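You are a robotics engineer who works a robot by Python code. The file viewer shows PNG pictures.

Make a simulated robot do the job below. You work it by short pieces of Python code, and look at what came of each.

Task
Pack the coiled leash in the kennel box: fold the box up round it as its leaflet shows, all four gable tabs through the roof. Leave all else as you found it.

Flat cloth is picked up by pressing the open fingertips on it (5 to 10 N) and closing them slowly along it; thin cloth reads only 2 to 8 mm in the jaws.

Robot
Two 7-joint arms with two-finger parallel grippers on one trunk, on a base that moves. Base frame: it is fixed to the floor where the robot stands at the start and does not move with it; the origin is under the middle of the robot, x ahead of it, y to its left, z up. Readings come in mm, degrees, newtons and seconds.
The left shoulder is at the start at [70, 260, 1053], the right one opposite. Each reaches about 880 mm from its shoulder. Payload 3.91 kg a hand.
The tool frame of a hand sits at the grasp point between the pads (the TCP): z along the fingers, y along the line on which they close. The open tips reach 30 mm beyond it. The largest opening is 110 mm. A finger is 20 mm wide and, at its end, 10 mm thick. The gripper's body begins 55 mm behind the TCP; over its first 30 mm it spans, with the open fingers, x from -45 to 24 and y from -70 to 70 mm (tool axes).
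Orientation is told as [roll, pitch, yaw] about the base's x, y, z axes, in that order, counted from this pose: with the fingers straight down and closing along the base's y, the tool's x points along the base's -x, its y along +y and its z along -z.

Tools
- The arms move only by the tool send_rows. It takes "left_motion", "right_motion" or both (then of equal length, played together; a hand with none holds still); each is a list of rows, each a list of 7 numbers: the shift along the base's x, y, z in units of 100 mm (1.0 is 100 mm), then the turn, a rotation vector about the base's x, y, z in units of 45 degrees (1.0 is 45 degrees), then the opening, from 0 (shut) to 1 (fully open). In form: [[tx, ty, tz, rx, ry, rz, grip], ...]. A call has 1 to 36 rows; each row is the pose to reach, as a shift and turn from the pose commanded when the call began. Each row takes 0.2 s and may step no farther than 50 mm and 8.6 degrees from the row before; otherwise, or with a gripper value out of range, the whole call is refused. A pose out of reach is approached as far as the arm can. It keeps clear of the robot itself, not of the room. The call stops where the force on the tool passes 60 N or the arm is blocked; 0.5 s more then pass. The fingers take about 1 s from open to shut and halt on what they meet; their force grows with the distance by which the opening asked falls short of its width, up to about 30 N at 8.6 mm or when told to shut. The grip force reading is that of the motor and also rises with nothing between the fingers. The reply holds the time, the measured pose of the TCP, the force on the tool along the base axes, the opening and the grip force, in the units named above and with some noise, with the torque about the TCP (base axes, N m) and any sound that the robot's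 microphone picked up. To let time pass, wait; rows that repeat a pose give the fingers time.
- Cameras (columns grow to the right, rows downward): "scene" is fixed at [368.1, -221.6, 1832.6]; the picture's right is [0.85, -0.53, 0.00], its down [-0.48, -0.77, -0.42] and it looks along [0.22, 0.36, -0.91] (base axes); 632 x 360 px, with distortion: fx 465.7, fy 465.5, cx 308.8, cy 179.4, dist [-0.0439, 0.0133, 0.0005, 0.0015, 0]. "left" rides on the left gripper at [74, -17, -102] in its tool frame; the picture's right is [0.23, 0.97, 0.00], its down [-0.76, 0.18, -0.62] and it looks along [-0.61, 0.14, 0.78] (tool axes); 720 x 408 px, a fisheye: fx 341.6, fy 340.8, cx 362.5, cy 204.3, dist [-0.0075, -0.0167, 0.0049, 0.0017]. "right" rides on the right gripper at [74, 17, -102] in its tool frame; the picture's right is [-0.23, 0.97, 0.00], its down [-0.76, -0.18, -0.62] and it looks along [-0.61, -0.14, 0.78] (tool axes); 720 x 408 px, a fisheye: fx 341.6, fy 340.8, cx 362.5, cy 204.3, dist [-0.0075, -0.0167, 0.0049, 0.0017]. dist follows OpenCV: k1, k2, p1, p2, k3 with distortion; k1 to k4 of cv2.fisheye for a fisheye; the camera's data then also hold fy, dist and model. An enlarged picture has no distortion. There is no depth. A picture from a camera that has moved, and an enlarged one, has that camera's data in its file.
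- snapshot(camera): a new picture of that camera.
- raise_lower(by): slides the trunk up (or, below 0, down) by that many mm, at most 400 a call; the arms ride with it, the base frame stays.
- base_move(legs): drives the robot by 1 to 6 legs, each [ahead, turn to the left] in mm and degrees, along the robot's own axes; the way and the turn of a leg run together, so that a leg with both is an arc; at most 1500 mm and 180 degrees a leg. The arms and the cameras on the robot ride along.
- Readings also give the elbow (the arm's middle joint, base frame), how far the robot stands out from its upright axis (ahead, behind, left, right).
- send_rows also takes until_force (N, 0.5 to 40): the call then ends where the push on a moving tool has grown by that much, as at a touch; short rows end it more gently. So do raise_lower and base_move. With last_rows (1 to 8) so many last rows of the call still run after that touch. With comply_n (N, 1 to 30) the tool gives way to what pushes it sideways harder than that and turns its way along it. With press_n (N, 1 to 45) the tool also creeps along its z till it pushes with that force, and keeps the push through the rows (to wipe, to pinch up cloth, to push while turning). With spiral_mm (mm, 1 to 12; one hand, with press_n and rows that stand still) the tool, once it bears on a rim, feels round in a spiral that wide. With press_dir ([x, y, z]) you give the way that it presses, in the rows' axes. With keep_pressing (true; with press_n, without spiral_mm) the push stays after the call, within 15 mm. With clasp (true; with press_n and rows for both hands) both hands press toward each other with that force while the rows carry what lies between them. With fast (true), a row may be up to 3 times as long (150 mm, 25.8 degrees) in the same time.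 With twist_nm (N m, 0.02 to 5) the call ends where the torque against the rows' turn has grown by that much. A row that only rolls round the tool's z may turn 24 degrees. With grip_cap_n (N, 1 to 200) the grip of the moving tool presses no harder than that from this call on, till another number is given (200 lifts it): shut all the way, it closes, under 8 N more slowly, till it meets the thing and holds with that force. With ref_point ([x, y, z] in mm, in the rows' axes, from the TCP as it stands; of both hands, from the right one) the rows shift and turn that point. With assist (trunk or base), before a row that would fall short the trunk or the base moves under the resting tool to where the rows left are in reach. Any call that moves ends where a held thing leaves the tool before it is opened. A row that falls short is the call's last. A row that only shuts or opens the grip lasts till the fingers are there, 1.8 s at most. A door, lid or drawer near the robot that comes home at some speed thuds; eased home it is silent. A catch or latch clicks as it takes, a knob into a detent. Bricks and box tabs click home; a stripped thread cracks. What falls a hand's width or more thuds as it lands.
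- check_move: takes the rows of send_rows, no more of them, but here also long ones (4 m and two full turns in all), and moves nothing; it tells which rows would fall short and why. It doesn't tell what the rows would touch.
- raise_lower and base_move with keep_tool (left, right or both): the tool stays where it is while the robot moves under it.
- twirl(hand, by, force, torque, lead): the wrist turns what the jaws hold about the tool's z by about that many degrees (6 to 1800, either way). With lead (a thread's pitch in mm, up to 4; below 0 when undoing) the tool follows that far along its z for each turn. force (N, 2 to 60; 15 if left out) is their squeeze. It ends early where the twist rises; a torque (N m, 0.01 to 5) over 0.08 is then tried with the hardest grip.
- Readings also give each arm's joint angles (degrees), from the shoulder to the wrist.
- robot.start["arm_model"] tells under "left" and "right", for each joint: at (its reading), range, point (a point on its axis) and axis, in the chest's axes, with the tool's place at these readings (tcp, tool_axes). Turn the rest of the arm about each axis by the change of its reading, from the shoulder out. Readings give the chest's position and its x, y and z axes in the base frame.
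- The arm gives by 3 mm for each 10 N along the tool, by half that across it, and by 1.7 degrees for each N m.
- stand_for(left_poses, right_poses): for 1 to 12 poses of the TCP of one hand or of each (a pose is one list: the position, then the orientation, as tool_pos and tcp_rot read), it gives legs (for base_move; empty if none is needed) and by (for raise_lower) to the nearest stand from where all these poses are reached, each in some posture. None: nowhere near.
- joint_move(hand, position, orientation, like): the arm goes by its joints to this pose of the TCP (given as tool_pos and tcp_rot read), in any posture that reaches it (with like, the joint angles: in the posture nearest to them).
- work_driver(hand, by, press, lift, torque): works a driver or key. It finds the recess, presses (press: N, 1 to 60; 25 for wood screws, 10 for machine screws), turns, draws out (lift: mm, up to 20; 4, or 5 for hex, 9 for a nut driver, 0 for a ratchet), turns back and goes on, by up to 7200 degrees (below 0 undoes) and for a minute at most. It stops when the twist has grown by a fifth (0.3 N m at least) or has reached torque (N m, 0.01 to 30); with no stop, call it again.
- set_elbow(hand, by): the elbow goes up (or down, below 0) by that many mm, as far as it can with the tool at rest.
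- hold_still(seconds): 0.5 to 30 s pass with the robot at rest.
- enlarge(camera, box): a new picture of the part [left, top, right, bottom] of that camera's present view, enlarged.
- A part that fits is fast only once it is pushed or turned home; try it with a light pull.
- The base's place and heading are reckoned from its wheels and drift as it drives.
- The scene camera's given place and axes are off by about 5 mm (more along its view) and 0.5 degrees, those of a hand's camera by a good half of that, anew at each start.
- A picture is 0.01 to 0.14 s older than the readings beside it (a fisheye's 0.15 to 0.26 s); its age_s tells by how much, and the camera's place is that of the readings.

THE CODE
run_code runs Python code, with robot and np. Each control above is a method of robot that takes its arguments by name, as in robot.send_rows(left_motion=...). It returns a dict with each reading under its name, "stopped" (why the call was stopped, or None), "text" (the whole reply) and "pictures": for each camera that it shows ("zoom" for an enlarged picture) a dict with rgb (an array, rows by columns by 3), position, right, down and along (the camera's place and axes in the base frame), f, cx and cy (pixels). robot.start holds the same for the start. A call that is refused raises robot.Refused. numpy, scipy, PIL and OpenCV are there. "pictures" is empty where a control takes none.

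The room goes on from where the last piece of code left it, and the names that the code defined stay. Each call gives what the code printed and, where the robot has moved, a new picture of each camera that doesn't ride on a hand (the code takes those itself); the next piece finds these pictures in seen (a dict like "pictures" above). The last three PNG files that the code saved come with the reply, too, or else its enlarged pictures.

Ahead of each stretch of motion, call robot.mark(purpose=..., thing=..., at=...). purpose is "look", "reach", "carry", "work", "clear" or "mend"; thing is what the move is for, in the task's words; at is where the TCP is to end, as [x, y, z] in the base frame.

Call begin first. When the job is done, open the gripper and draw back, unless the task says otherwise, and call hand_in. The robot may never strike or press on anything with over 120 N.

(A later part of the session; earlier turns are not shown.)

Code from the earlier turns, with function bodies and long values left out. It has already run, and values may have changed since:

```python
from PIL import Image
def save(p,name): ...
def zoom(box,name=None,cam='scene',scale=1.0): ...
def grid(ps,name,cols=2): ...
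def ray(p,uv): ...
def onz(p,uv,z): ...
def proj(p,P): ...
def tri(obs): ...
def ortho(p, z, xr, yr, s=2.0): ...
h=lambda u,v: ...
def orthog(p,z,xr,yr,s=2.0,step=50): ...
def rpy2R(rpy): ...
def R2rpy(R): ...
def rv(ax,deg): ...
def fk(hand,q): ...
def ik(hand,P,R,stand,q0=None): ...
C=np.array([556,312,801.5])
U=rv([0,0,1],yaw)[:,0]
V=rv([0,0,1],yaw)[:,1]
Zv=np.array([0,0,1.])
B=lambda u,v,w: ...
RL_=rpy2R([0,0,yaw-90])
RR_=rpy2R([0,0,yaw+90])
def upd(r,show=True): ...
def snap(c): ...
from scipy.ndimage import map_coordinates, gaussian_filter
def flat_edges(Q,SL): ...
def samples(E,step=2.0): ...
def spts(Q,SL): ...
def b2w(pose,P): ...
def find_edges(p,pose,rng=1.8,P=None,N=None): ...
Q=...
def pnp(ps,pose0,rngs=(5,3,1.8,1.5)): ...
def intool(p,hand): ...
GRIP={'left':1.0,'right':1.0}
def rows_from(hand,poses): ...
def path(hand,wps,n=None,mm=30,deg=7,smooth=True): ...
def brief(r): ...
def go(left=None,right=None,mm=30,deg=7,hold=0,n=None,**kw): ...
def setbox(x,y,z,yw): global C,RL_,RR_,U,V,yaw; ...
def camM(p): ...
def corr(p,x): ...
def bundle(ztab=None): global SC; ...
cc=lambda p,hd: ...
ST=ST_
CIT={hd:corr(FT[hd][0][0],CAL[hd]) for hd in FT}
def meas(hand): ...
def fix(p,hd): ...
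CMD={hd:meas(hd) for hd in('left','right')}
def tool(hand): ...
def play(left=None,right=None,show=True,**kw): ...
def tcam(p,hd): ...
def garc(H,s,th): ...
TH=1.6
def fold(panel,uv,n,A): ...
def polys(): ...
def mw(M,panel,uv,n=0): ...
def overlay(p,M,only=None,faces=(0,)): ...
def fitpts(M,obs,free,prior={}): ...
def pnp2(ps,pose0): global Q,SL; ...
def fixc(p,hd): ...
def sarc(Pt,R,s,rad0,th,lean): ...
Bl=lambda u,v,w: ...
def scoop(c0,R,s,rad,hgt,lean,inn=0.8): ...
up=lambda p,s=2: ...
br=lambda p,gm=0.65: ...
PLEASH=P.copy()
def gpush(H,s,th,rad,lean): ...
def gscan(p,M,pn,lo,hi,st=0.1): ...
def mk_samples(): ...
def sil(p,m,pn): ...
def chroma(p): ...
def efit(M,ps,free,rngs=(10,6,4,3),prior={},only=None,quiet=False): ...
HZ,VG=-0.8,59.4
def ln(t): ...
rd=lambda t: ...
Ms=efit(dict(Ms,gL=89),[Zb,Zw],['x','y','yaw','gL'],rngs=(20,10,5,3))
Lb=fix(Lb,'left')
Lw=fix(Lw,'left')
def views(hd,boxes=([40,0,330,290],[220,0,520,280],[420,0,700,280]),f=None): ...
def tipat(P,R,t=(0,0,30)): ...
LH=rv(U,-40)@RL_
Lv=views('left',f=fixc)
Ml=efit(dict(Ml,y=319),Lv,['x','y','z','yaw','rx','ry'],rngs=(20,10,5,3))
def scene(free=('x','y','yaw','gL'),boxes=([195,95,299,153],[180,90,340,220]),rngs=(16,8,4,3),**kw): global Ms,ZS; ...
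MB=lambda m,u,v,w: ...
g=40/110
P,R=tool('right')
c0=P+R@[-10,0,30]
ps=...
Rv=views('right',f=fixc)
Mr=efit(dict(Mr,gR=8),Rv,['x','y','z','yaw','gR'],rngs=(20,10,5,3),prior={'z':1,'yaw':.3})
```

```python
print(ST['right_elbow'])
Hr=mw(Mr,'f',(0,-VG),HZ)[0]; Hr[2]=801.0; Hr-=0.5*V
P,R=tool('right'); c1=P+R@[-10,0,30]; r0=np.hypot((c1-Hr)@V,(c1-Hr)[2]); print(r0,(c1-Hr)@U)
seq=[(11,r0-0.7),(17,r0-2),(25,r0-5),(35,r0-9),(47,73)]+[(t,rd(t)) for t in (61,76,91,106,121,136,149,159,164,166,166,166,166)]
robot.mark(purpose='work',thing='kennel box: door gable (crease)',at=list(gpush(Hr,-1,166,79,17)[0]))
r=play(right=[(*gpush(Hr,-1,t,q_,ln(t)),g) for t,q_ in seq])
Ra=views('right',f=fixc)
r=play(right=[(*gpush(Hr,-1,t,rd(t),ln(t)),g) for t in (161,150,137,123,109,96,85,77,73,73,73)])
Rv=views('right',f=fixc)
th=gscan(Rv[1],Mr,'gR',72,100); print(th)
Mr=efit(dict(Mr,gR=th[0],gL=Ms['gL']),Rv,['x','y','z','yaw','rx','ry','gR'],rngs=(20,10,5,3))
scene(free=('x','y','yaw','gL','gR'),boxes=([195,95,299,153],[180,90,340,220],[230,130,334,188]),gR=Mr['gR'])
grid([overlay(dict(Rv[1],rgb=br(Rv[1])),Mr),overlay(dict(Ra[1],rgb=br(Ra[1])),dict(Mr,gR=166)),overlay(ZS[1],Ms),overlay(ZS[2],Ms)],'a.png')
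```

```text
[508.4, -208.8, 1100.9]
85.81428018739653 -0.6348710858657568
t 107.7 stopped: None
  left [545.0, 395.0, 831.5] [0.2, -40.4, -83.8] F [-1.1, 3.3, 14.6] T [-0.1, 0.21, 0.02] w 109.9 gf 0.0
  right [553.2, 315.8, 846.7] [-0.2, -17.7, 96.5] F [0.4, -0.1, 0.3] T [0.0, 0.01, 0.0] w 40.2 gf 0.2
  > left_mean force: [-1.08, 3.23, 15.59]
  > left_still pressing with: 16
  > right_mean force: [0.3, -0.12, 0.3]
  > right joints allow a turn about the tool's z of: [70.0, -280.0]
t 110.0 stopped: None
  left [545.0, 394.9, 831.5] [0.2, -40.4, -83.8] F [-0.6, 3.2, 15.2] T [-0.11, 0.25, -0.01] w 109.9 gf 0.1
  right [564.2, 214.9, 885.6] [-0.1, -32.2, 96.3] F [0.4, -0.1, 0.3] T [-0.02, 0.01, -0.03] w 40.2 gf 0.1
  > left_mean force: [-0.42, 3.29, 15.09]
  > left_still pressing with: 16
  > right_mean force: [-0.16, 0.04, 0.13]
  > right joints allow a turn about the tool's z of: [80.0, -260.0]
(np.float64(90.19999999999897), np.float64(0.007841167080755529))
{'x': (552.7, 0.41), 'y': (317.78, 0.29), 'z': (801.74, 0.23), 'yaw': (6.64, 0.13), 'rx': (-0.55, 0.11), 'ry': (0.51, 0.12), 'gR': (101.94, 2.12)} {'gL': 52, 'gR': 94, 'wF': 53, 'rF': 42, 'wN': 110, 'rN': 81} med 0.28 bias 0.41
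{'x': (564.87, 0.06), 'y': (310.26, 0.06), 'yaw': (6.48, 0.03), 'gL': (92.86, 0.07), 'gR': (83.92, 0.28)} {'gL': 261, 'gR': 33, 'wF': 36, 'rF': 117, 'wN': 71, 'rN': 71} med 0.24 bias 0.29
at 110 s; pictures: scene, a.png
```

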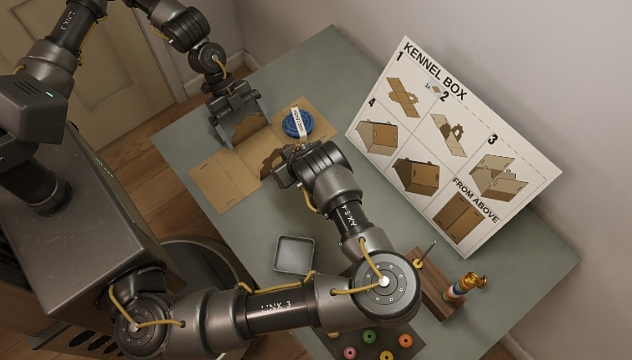

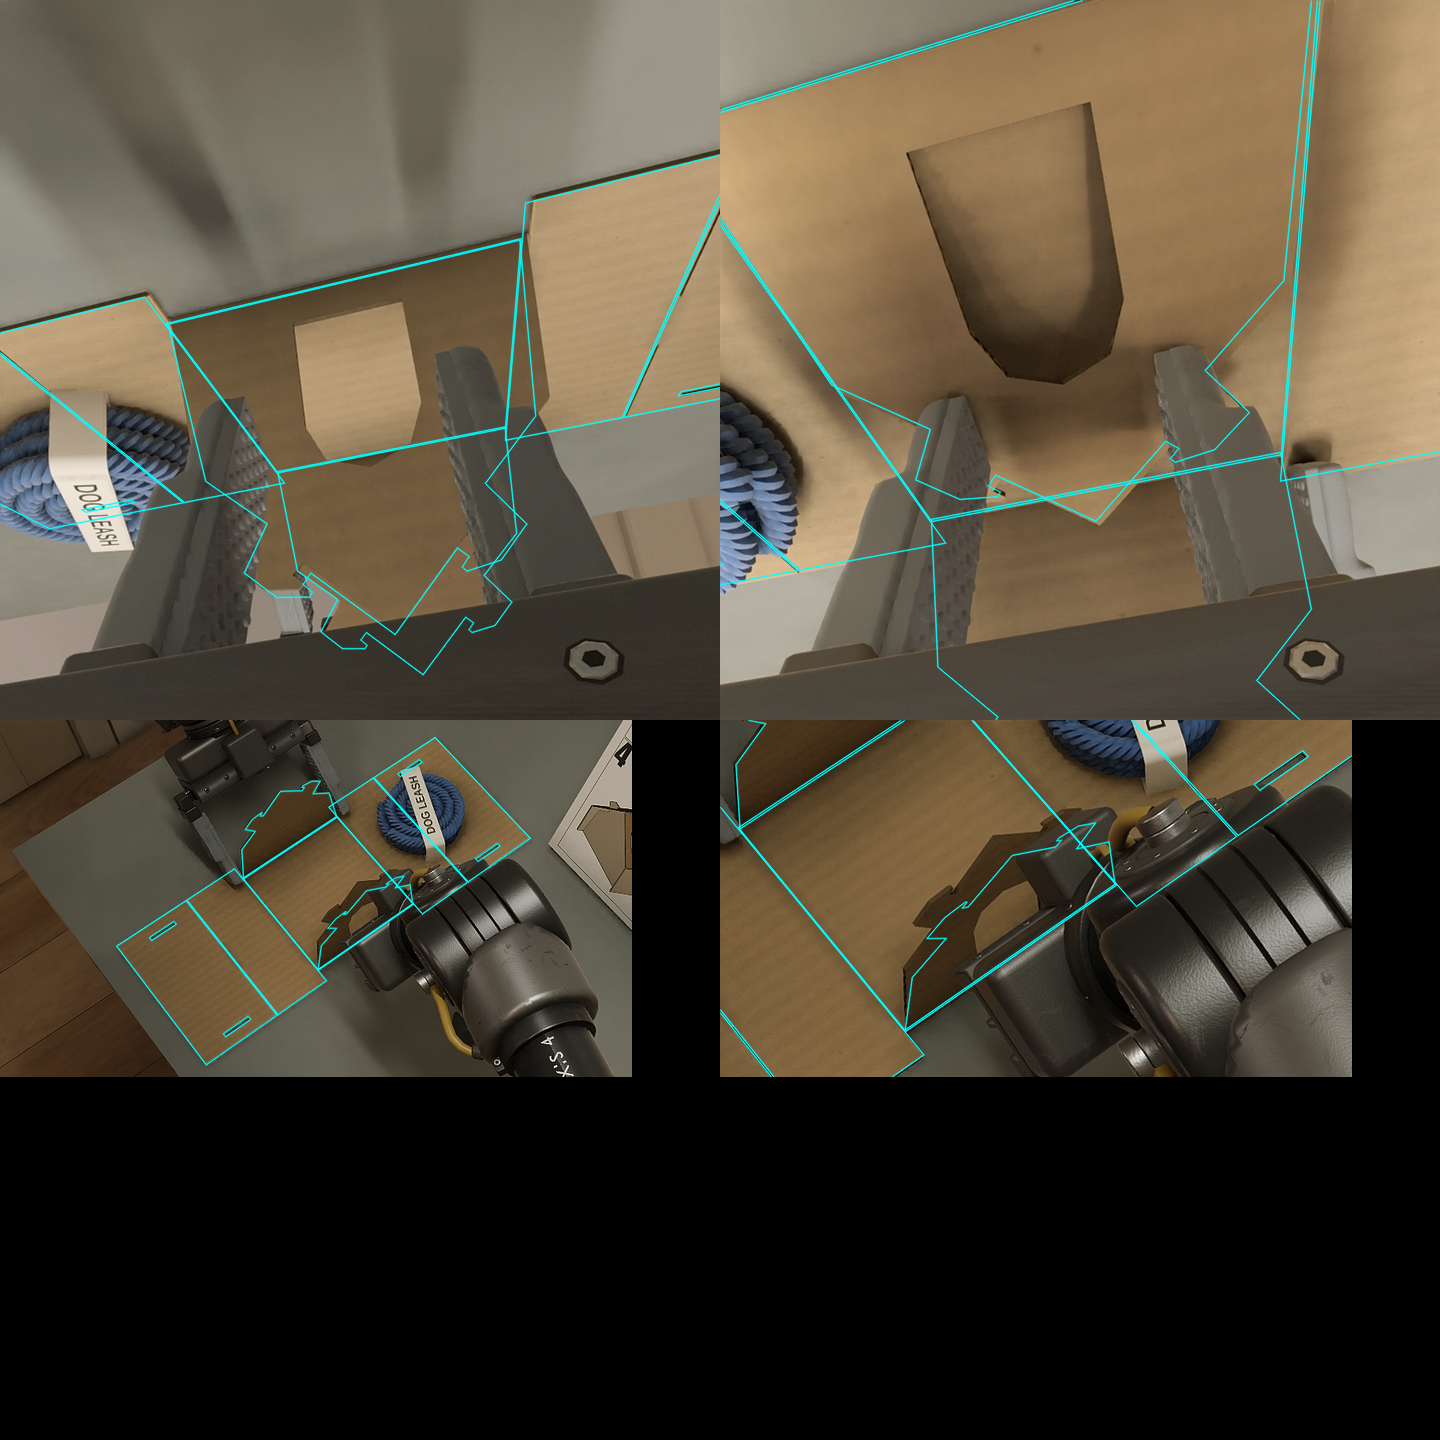

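```python
def lscan(p,m,key,lo,hi,pns=None,st=0.1,sign=0):
    f=gaussian_filter(np.log(np.asarray(p['rgb']).astype(float).sum(2)+10),0.6); S=lambda q:map_coordinates(f,[q[:,1],q[:,0]],order=1,mode='nearest'); out=[]
    for th in np.arange(lo,hi,st):
        mm_=dict(m); mm_[key]=th; v=[]
        for pn in pns or [key]:
            e,n,ok=sil(p,mm_,pn); d=S(e+n)-S(e-n); v.append((abs(d) if sign==0 else sign*d)[ok].clip(-.5,.5))
        out.append((np.concatenate(v).mean(),th))
    return float(max(out)[1])
Ms['gR']=lscan(ZS[2],Ms,'gR',85,100,sign=1); print(Ms['gR'])
Mt=fitpts(Ms,[(ZS[2],'gR',Q[0]*[1,-1],0,(271,114)),(ZS[2],'gR',Q[6]*[-1,-1],0,(218,199)),(ZS[2],'gR',Q[8]*[-1,-1],0,(183,248))],['gR'])
grid([up(br(ZS[2])),up(overlay(dict(ZS[2],rgb=br(ZS[2])),Ms,only=['gR']))],'a.png',1)
```

```text
89.99999999999972
{'gR': (90.21, 0.28)} res [  2.5  -0.8 -25.3   2.3   0.2  -1.6]
at 110 s; pictures: a.png
```

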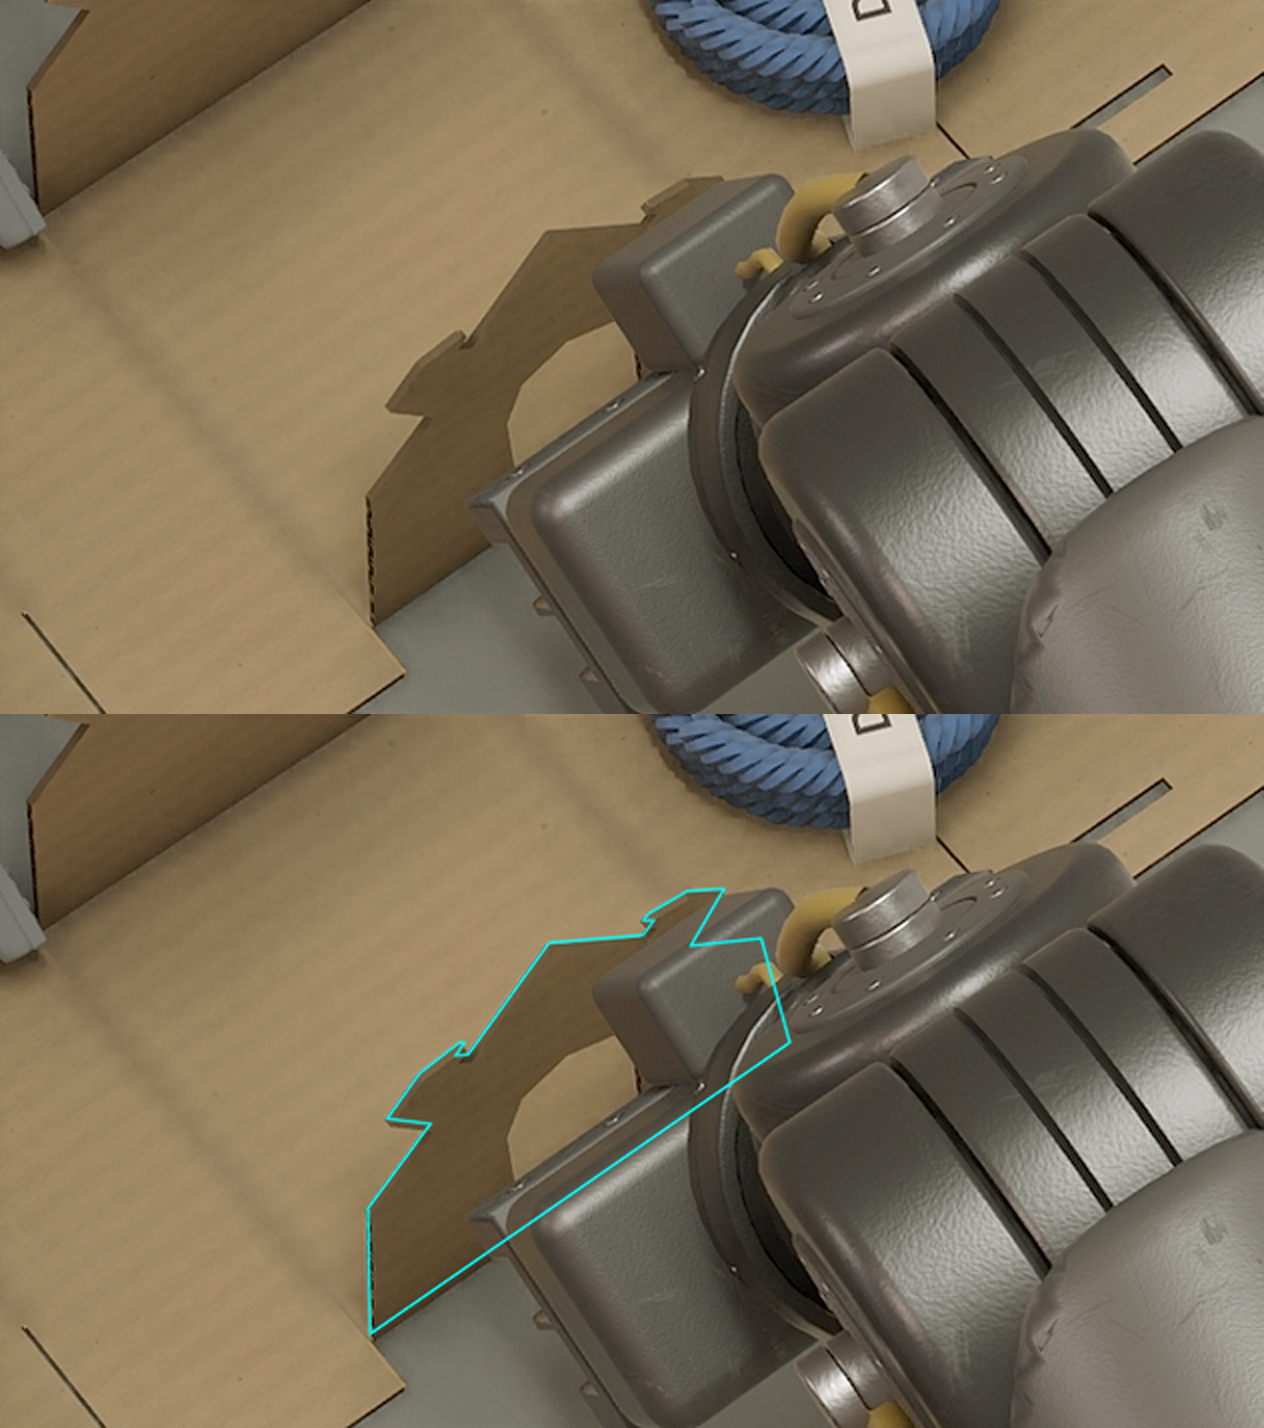

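```python
Zl=zoom([243,95,347,153]); im=orthog(Zl,Ms['z']+26,(620,740),(265,385),5,20); Image.fromarray(im).save('b.png')
setbox(552.6,318.8,801.6,6.25)
Pl=np.array([PLEASH[0],PLEASH[1],801.6]); print((Pl-C)@U,(Pl-C)@V)
robot.mark(purpose='reach',thing='coiled leash',at=list(Pl+[0,0,46]))
r=go(right=[(B(95,-100,95),rv(U,12)@RR_,90/110),(B(120,-55,85),RR_,104/110),(Pl-3*V+[0,0,68],RR_,104/110),(Pl-3*V+[0,0,46],RR_,104/110)],mm=28,grip_cap_n=200)
P,R=tool('right'); r=play(right=[(P,R,76/110)],grip_cap_n=14)
assert 80<r['right_gripper_width']<92
robot.mark(purpose='carry',thing='coiled leash',at=list(B(0,-3,46)))
r=go(right=[(B(108,-4,60),RR_,None),(B(8,-4,60),RR_,None),(B(0,-4,52),RR_,None)],mm=22)
grid([snap('right'),snap('left')],'a.png')
```

```text
114.07023621675354 3.6029445532851163
t 112.4 stopped: None
  left [545.0, 394.8, 831.5] [0.0, -40.5, -83.9] F [-1.8, 2.3, 15.2] T [-0.1, 0.24, 0.0] w 109.9 gf 0.0
  right [668.8, 332.0, 846.0] [0.1, -0.5, 96.5] F [-0.4, -0.5, -0.3] T [-0.02, 0.01, 0.01] w 104.1 gf 0.1
  > left_still pressing with: 16
  > right joints allow a turn about the tool's z of: [100.0, -270.0]
t 114.3 stopped: None
  left [545.0, 394.8, 831.5] [0.0, -40.5, -83.9] F [-1.1, 3.4, 15.7] T [-0.1, 0.22, 0.01] w 109.9 gf 0.1
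  right [668.5, 331.9, 847.9] [-0.4, -0.4, 96.6] F [-0.6, -0.9, -0.3] T [0.02, -0.02, 0.0] w 87.2 gf 14.0
  > left_mean force: [-0.46, 3.01, 15.32]
  > left_still pressing with: 16
  > right_mean force: [0.08, -0.01, 0.38]
  > right joints allow a turn about the tool's z of: [100.0, -270.0]
t 116.1 stopped: None
  left [545.0, 394.8, 831.5] [0.1, -40.5, -83.8] F [-1.0, 3.2, 14.7] T [-0.12, 0.3, 0.0] w 109.9 gf 0.3
  right [553.1, 315.6, 854.5] [0.1, -0.4, 96.5] F [-0.2, -0.1, -0.1] T [0.0, 0.0, -0.01] w 87.2 gf 13.6
  > left_still pressing with: 16
  > right joints allow a turn about the tool's z of: [70.0, -290.0]
at 116 s; pictures: scene, b.png, a.png
```

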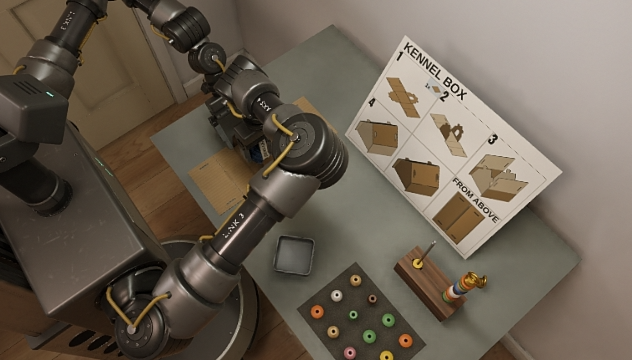

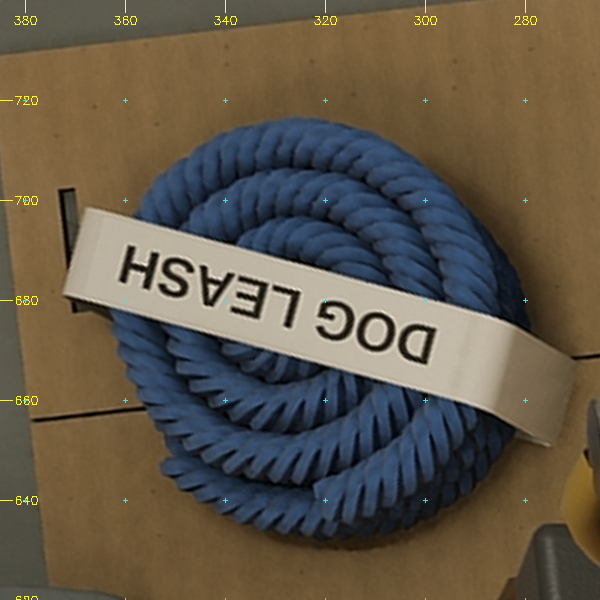

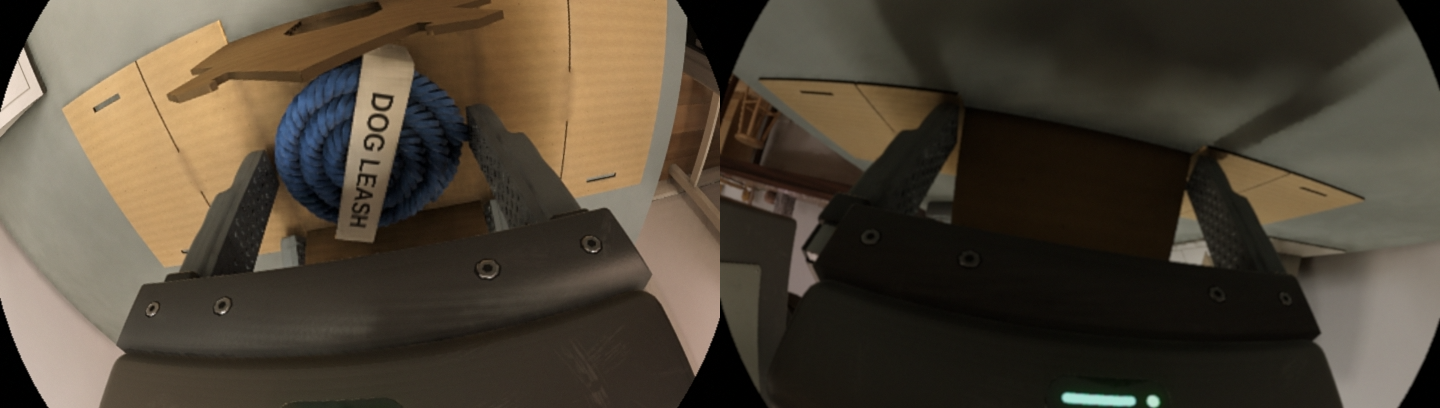

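```python
Rv=views('right'); Rg=[fix(zoom([150,0,350,130],cam='right'),'right'),fix(zoom([380,0,520,70],cam='right'),'right')]
Mr=efit(dict(Mr,x=553,y=318.5,z=801.5,yaw=6.2,rx=0,ry=0,gR=90,gL=93),Rv,['x','y','z','yaw','rx','ry'],rngs=(20,10,5,3),only=['wF','wN','rF','rN'])
print([lscan(p,Mr,'gR',86,94) for p in Rg]); grid([overlay(p,Mr,only=['gR'],faces=(0,-TH)) for p in Rg],'b.png')
r=go(right=[(B(0,-4,41),RR_,None)],mm=3,until_force=2.5)
P,R=tool('right'); play(right=[(P,R,101/110)],show=False,grip_cap_n=200)
robot.mark(purpose='reach',thing='kennel box (to turn it)',at=list(B(0,-9,30)))
PL,_=tool('left')
r=go(right=[(B(0,-9,34),RR_,None)],left=[(PL+15*V+14*Zv,LH,None),(B(-30,185,135),RL_,40/110)],show=False)
P,R=tool('right'); r=play(right=[(P,R,GRIP['right'])]*5,press_n=7,press_dir=[0,0,-1])
P,R=tool('right'); Prot=P.copy(); Rrot=R.copy()
def turn(a,P=Prot,R=Rrot): return C+rv(Zv,a)@(P-C)+(-5*U-10*V)*a/90,rv(Zv,a)@R,GRIP['right']
robot.mark(purpose='work',thing='kennel box (quarter turn on the table)',at=list(turn(90)[0]))
print(robot.check_move(right_motion=rows_from('right',[turn(a) for a in range(6,91,6)]))['text'])
r=play(right=[turn(a) for a in (3,9,15)],press_n=7,press_dir=[0,0,-1])
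grid([snap('right'),snap('left')],'a.png')
```

```text
{'x': (551.08, 0.1), 'y': (318.3, 0.05), 'z': (801.26, 0.09), 'yaw': (6.29, 0.02), 'rx': (0.02, 0.08), 'ry': (0.16, 0.04)} {'wF': 77, 'rF': 81, 'wN': 23, 'rN': 91} med 0.11 bias 0.6
[89.5999999999998, 89.19999999999982]
t 117.6 stopped: stopped in row 5 (right hand): the force on the tool changed by as much as was asked; the commanded pose now lies on the row's line, as far along as the tool got
  left [545.0, 394.8, 831.5] [0.1, -40.5, -83.8] F [-1.5, 3.2, 15.3] T [-0.15, 0.23, 0.01] w 109.9 gf 0.2
  right [554.4, 313.4, 847.1] [0.1, -0.4, 96.5] F [0.5, -0.2, 0.2] T [0.0, -0.01, 0.0] w 87.2 gf 14.4
  > left_still pressing with: 16
  > right joints allow a turn about the tool's z of: [70.0, -290.0]
  > stopped in row 5 (right hand): the force on the tool changed by as much as was asked; the commanded pose now lies on the row's line, as far along as the tool got
t 122.0 stopped: None
  left [503.0, 500.7, 931.0] [-0.1, 0.2, -83.6] F [-0.3, 0.6, -0.5] T [0.01, 0.02, 0.04] w 40.2 gf 0.0
  right [553.4, 310.9, 831.3] [0.0, -0.1, 96.2] F [0.3, -0.7, 8.0] T [-0.06, 0.1, 0.03] w 100.9 gf 0.0
  > left_mean force: [-0.02, 0.02, -0.03]
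  > right_mean force: [0.3, -0.79, 5.04]
  > right joints allow a turn about the tool's z of: [70.0, -290.0]
every row is in reach
t 123.1 stopped: None
  left [502.8, 500.8, 931.1] [-0.1, 0.2, -83.6] F [0.5, 0.1, 0.8] T [0.02, 0.01, 0.0] w 40.2 gf 0.1
  right [553.5, 309.5, 831.1] [0.0, -0.1, 110.8] F [-1.7, -0.1, 8.7] T [0.01, 0.12, -0.28] w 100.9 gf 0.1
  > right joints allow a turn about the tool's z of: [90.0, -270.0]
at 123 s; pictures: scene, b.png, a.png
```

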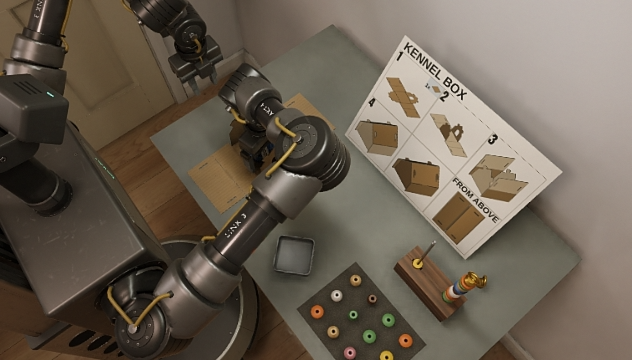

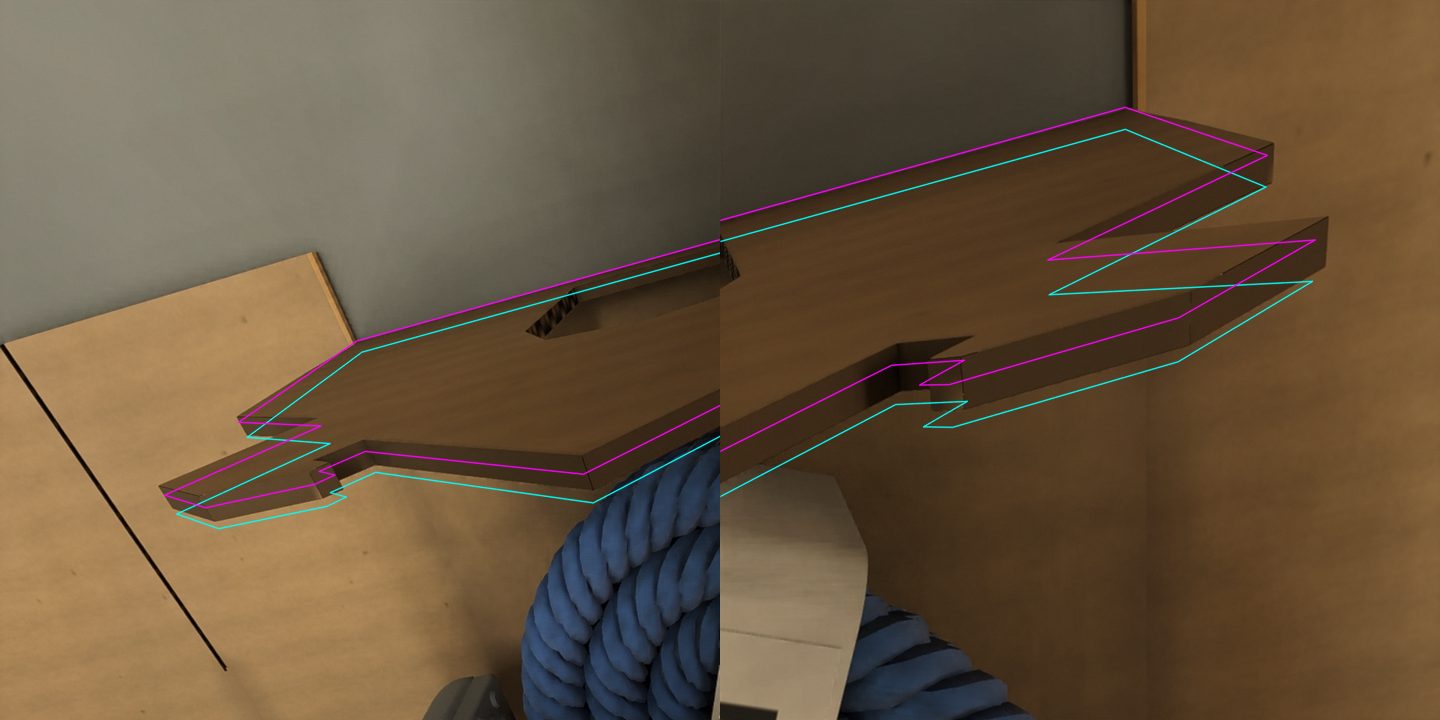

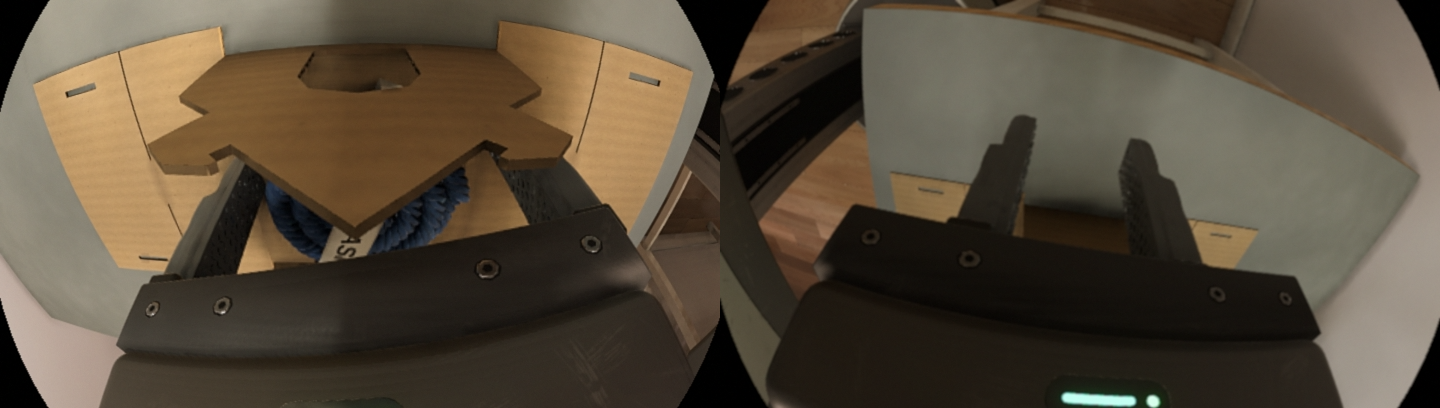

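```python
# table's left edge in the box frame
pe=fix(snap('left'),'left'); e=onz(pe,[(330,18),(500,68),(690,176)],800)-C; print('table edge',(e@U).round(),(e@V).round())
TH=1.9; HZ=-0.95
P,R=tool('right')
robot.mark(purpose='clear',thing='kennel box',at=list(B(-25,-175,90)))
r=go(right=[(P+[0,0,25],rv(Zv,9)@RR_,None),(B(0,-12,145),RR_,70/110),(B(-12,-95,150),RR_,50/110),(B(-25,-185,100),RR_,40/110)],mm=32)
scene(free=('x','y','yaw','gL'))
LP=rv(V,-14)@RL_
wl=[(B(95,120,110),rv(V,-7)@RL_,0.1),(tipat(B(140,-70,35),LP),LP,0),(tipat(B(145,-90,8),LP),LP,0)]
IC=np.array([-41,15.]); 
def parc(a): 
    q=IC+rv(Zv,a)[:2,:2]@(np.array([145,-84.])-IC); Rr=rv(V,-14)@RL_; return tipat(B(q[0],q[1],0.8),Rr),Rr,0.0
print(robot.check_move(left_motion=rows_from('left',path('left',wl)+[parc(a) for a in range(0,91,6)]))['text'])
```

```text
table edge [-60.  66. 380.] [227. 225. 215.]
t 125.8 stopped: None
  left [503.3, 500.9, 930.9] [-0.1, 0.2, -83.6] F [0.8, -0.5, 0.8] T [0.04, 0.0, 0.04] w 40.2 gf 0.1
  right [548.4, 132.6, 899.1] [-0.2, 0.2, 96.6] F [0.2, 0.5, 0.3] T [-0.04, 0.01, 0.0] w 41.6 gf 0.1
  > right joints allow a turn about the tool's z of: [70.0, -270.0]
{'x': (565.34, 0.06), 'y': (317.95, 0.05), 'yaw': (8.71, 0.03), 'gL': (86.95, 0.06)} {'gL': 225, 'wF': 47, 'rF': 99, 'wN': 81, 'gR': 6, 'rN': 72} med 0.18 bias 0.07
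every row is in reach
at 126 s; pictures: scene, 241_zoom.png, 242_zoom.png
```

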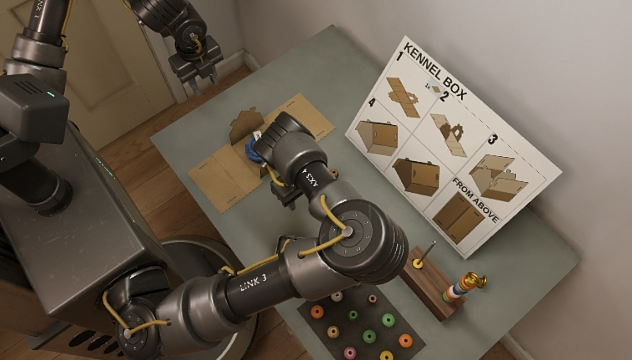

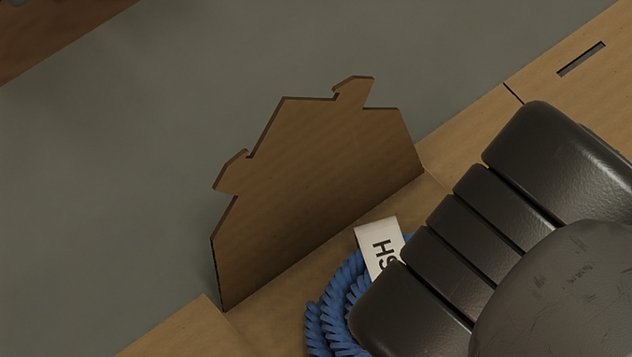

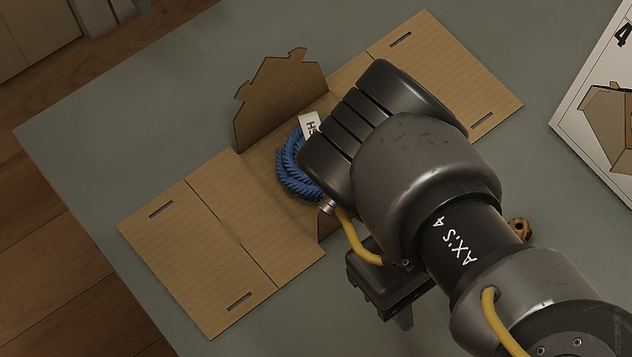

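```python
Rv=views('right',boxes=([60,0,360,290],[220,0,520,280],[400,0,700,280]))
Mr=efit(dict(Mr,x=552.5,y=326,z=801.5,yaw=8.5,rx=0,ry=0,gR=89.4,gL=87),Rv,['x','y','z','yaw'],rngs=(20,10,5,3),only=['wF','wN','rF','rN'])
grid([overlay(Rv[1],Mr)],'b.png')
C=np.array([553,326.3,801.6]); IC=np.array([-41,13.])
def parc(a):
    q=IC+rv(Zv,a)[:2,:2]@(np.array([146,-80.])-IC); return tipat(B(q[0],q[1],0.8),LP),LP,0.0
robot.mark(purpose='reach',thing='kennel box (to turn it)',at=list(parc(0)[0]))
r=go(left=[(B(120,140,130),rv(V,-6)@RL_,0.1),(tipat(B(155,-65,50),LP),LP,0),(tipat(B(147,-87,7),LP),LP,0)],right=[(B(-40,-250,110),RR_,None)],mm=32)
P,R=tool('left'); r=go(left=[(P-[0,0,12],R,0)],mm=2.5,until_force=2.5)
P,R=tool('left'); dz=P[2]-parc(0)[0][2]-0.8; print(dz)
robot.mark(purpose='work',thing='kennel box (quarter turn on the table)',at=list(parc(88)[0]))
r=play(left=[(parc(a)[0]+dz*Zv,LP,0) for a in (-1,2,6,11,16,21,26,31,35)],press_n=2.5,press_dir=[0,0,-1])
grid([snap('right'),snap('left'),zoom([160,60,360,230])],'a.png')
```

```text
{'x': (553.06, 0.21), 'y': (326.06, 0.39), 'z': (799.34, 0.37), 'yaw': (8.5, 0.04)} {'rF': 36, 'wN': 10, 'rN': 55} med 0.13 bias 0.27
t 129.3 stopped: None
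  left [700.9, 254.0, 836.6] [13.8, 0.5, -83.7] F [0.3, 0.0, -0.7] T [0.01, 0.01, 0.01] w 0.3 gf 23.1
  right [541.4, 73.3, 910.5] [-0.2, 0.3, 96.6] F [-0.7, -0.2, -0.4] T [0.0, 0.0, -0.02] w 41.6 gf 0.1
  > left joints allow a turn about the tool's z of: [90.0, -100.0]
  > right joints allow a turn about the tool's z of: [80.0, -260.0]
t 130.6 stopped: stopped in row 4 (left hand): the force on the tool changed by as much as was asked; the commanded pose now lies on the row's line, as far along as the tool got
  left [702.1, 253.9, 831.7] [13.9, 0.5, -83.8] F [0.5, -0.7, 0.8] T [-0.01, -0.06, 0.02] w 0.3 gf 23.9
  right [541.3, 73.2, 910.4] [-0.1, 0.2, 96.6] F [0.1, -0.3, 0.9] T [0.02, 0.01, -0.02] w 41.6 gf 0.0
  > left joints allow a turn about the tool's z of: [100.0, -100.0]
  > stopped in row 4 (left hand): the force on the tool changed by as much as was asked; the commanded pose now lies on the row's line, as far along as the tool got
-0.6088717882798165
t 132.8 stopped: None
  left [703.6, 387.4, 831.6] [14.2, -0.4, -83.7] F [1.6, 0.8, 0.6] T [-0.01, 0.0, -0.01] w 0.3 gf 23.6
  right [541.3, 73.8, 910.6] [-0.2, 0.3, 96.6] F [-0.2, 0.3, -0.3] T [-0.04, -0.01, 0.0] w 41.6 gf 0.0
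  > left joints allow a turn about the tool's z of: [260.0, -100.0]
at 133 s; pictures: scene, b.png, a.png
```

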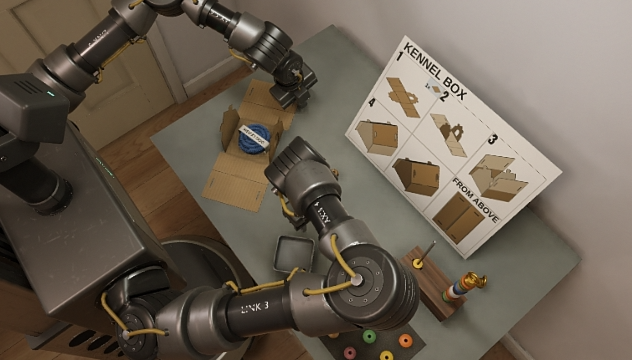

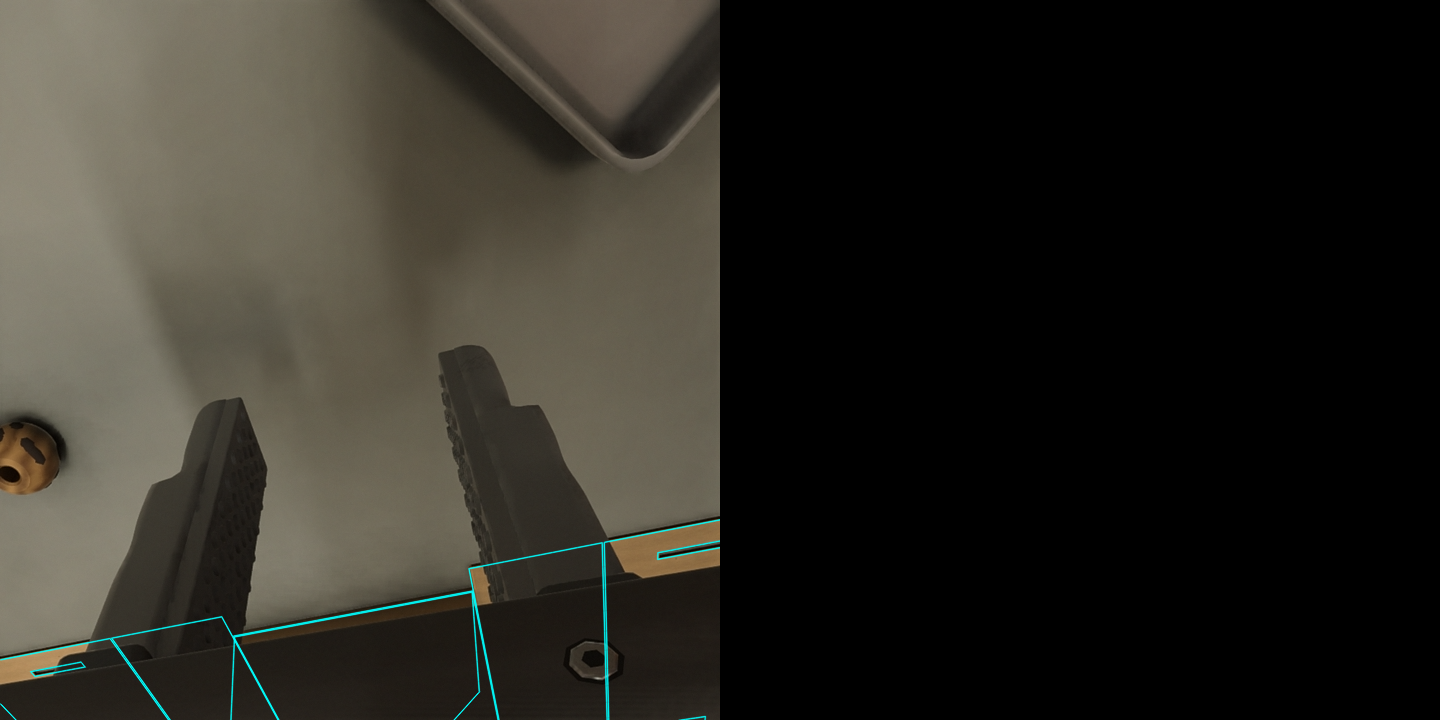

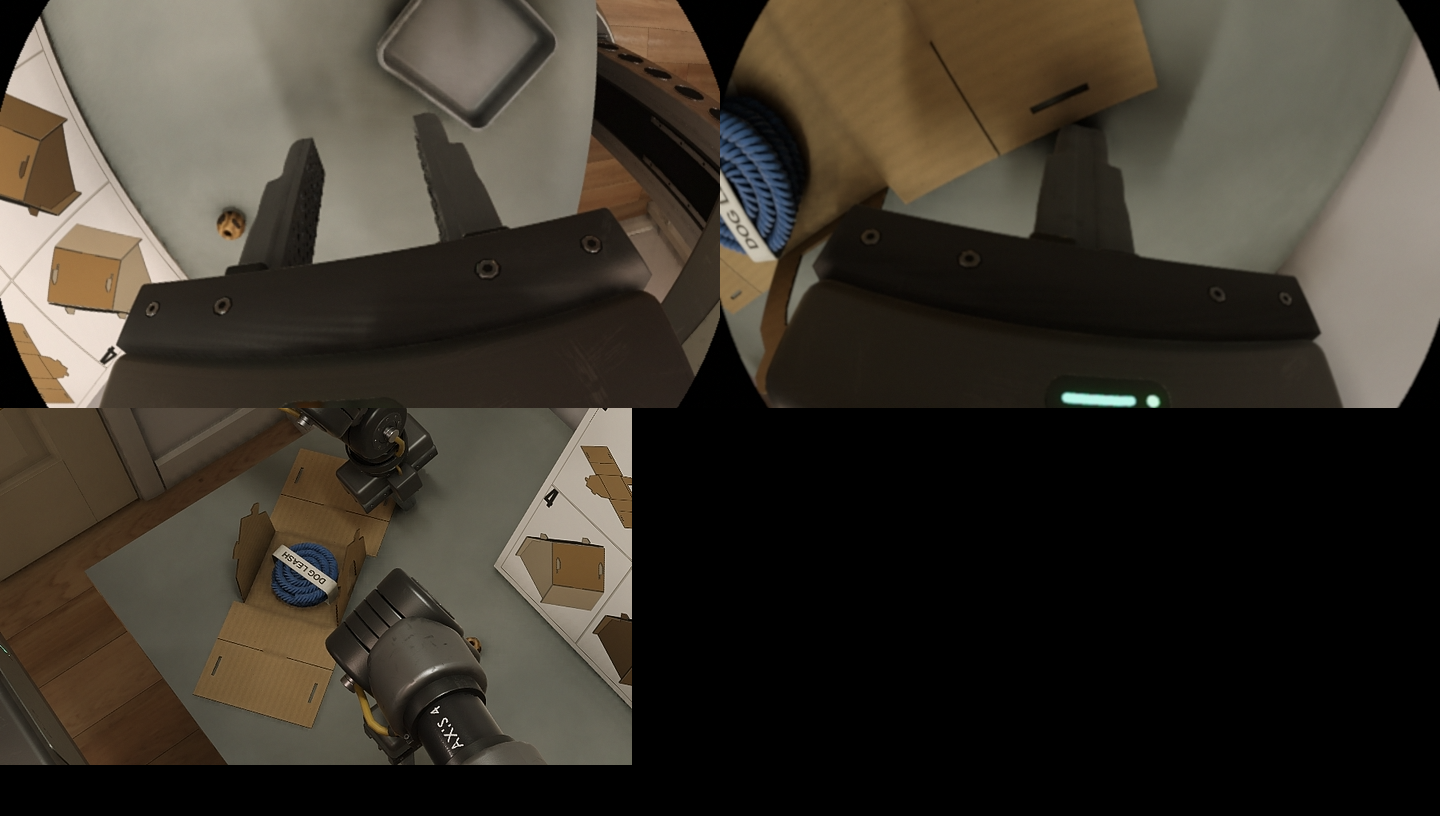

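```python
Zq=zoom([160,60,360,230])
Ms=fitpts(dict(Ms,yaw=44),[(Zq,'rN',(-181.7,72.3),0,(193,694-408)),(Zq,'rN',(-181.7,-72.3),0,(312,728-408)),(Zq,'rF',(181.7,72.3),0,(300,448-408))],['x','y','yaw'])
scene(free=('x','y','yaw','gL','gR'),boxes=([195,100,315,170],[170,70,330,220]),gR=89)
OFF=np.array([553-565.34,326.3-317.95,0])
def spos(): return np.array([Ms['x'],Ms['y'],801.6])+OFF
d=spos()-C; a=Ms['yaw']-8.71; d2=np.array([d@U,d@V]); print(d2,a,'IC',np.linalg.solve(np.eye(2)-rv(Zv,a)[:2,:2],d2))
P,R=tool('left'); print('finger in blank',rv(Zv,-Ms['yaw']+.2)@(P+R@[0,0,30]-spos()))
grid([up(overlay(dict(ZS[0],rgb=br(ZS[0])),Ms))],'a.png',1)
```

```text
{'x': (560.78, 0.71), 'y': (351.39, 0.85), 'yaw': (41.35, 0.23)} res [ 0.2  0.2 -0.2  0.3  0.  -0.7]
{'x': (560.31, 0.08), 'y': (351.21, 0.09), 'yaw': (41.14, 0.04), 'gL': (86.91, 0.07), 'gR': (89.42, 0.14)} {'gL': 207, 'gR': 66, 'wF': 101, 'rF': 48, 'wN': 65, 'rN': 72} med 0.23 bias 0.21
[-1.38191745 33.6115893 ] 32.4253314912009 IC [-58.48919016  14.42945998]
finger in blank [141.75253118 -85.29072471   0.91734824]
at 133 s; pictures: a.png
```

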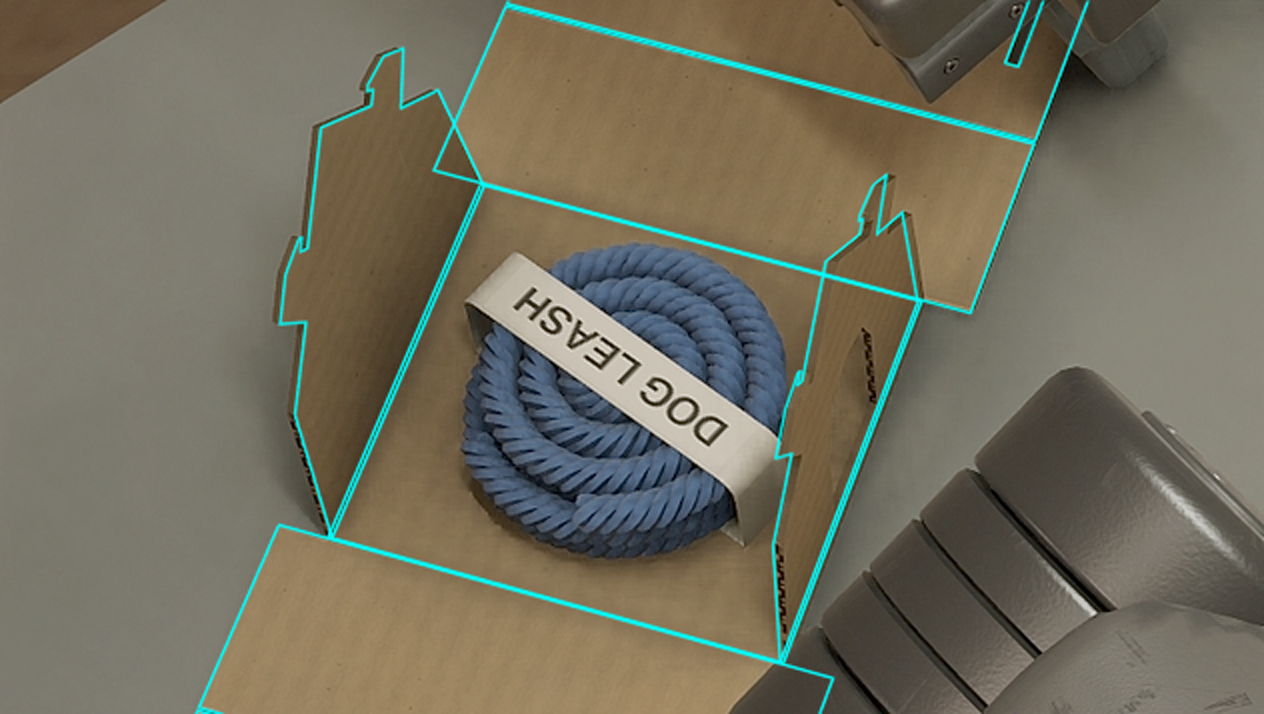

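```python
P,R=tool('left'); tp=P+R@[0,0,30]; ICw=B(-58.5,12,0); ICw[2]=tp[2]
r=play(left=[(tipat(ICw+rv(Zv,a)@(tp-ICw),R),R,0) for a in (2,6,11,16,21,26,31,36,41,46,50,53,54.5)],press_n=2.5,press_dir=[0,0,-1])
cw=ICw+rv(Zv,54.5)@(spos()-ICw)-OFF
scene(free=('x','y','yaw'),boxes=([160,80,300,170],[150,70,330,220]),x=cw[0],y=cw[1],yaw=Ms['yaw']+54,rngs=(30,16,8,4))
grid([up(overlay(dict(ZS[1],rgb=br(ZS[1])),Ms))],'a.png',1)
```

```text
t 135.9 stopped: None
  left [565.2, 540.5, 831.8] [14.1, -0.4, -83.7] F [0.9, 0.1, 0.7] T [-0.01, -0.05, 0.01] w 0.3 gf 23.2
  right [541.4, 73.3, 910.4] [-0.2, 0.2, 96.6] F [0.1, -0.3, 0.0] T [-0.01, -0.02, 0.01] w 41.6 gf 0.0
  > left joints allow a turn about the tool's z of: [260.0, -80.0]
{'x': (514.41, 0.06), 'y': (374.05, 0.16), 'yaw': (94.56, 0.04)} {'gL': 5, 'gR': 186, 'wF': 101, 'rF': 72, 'wN': 79, 'rN': 38} med 0.4 bias 0.75
at 136 s; pictures: scene, a.png
```

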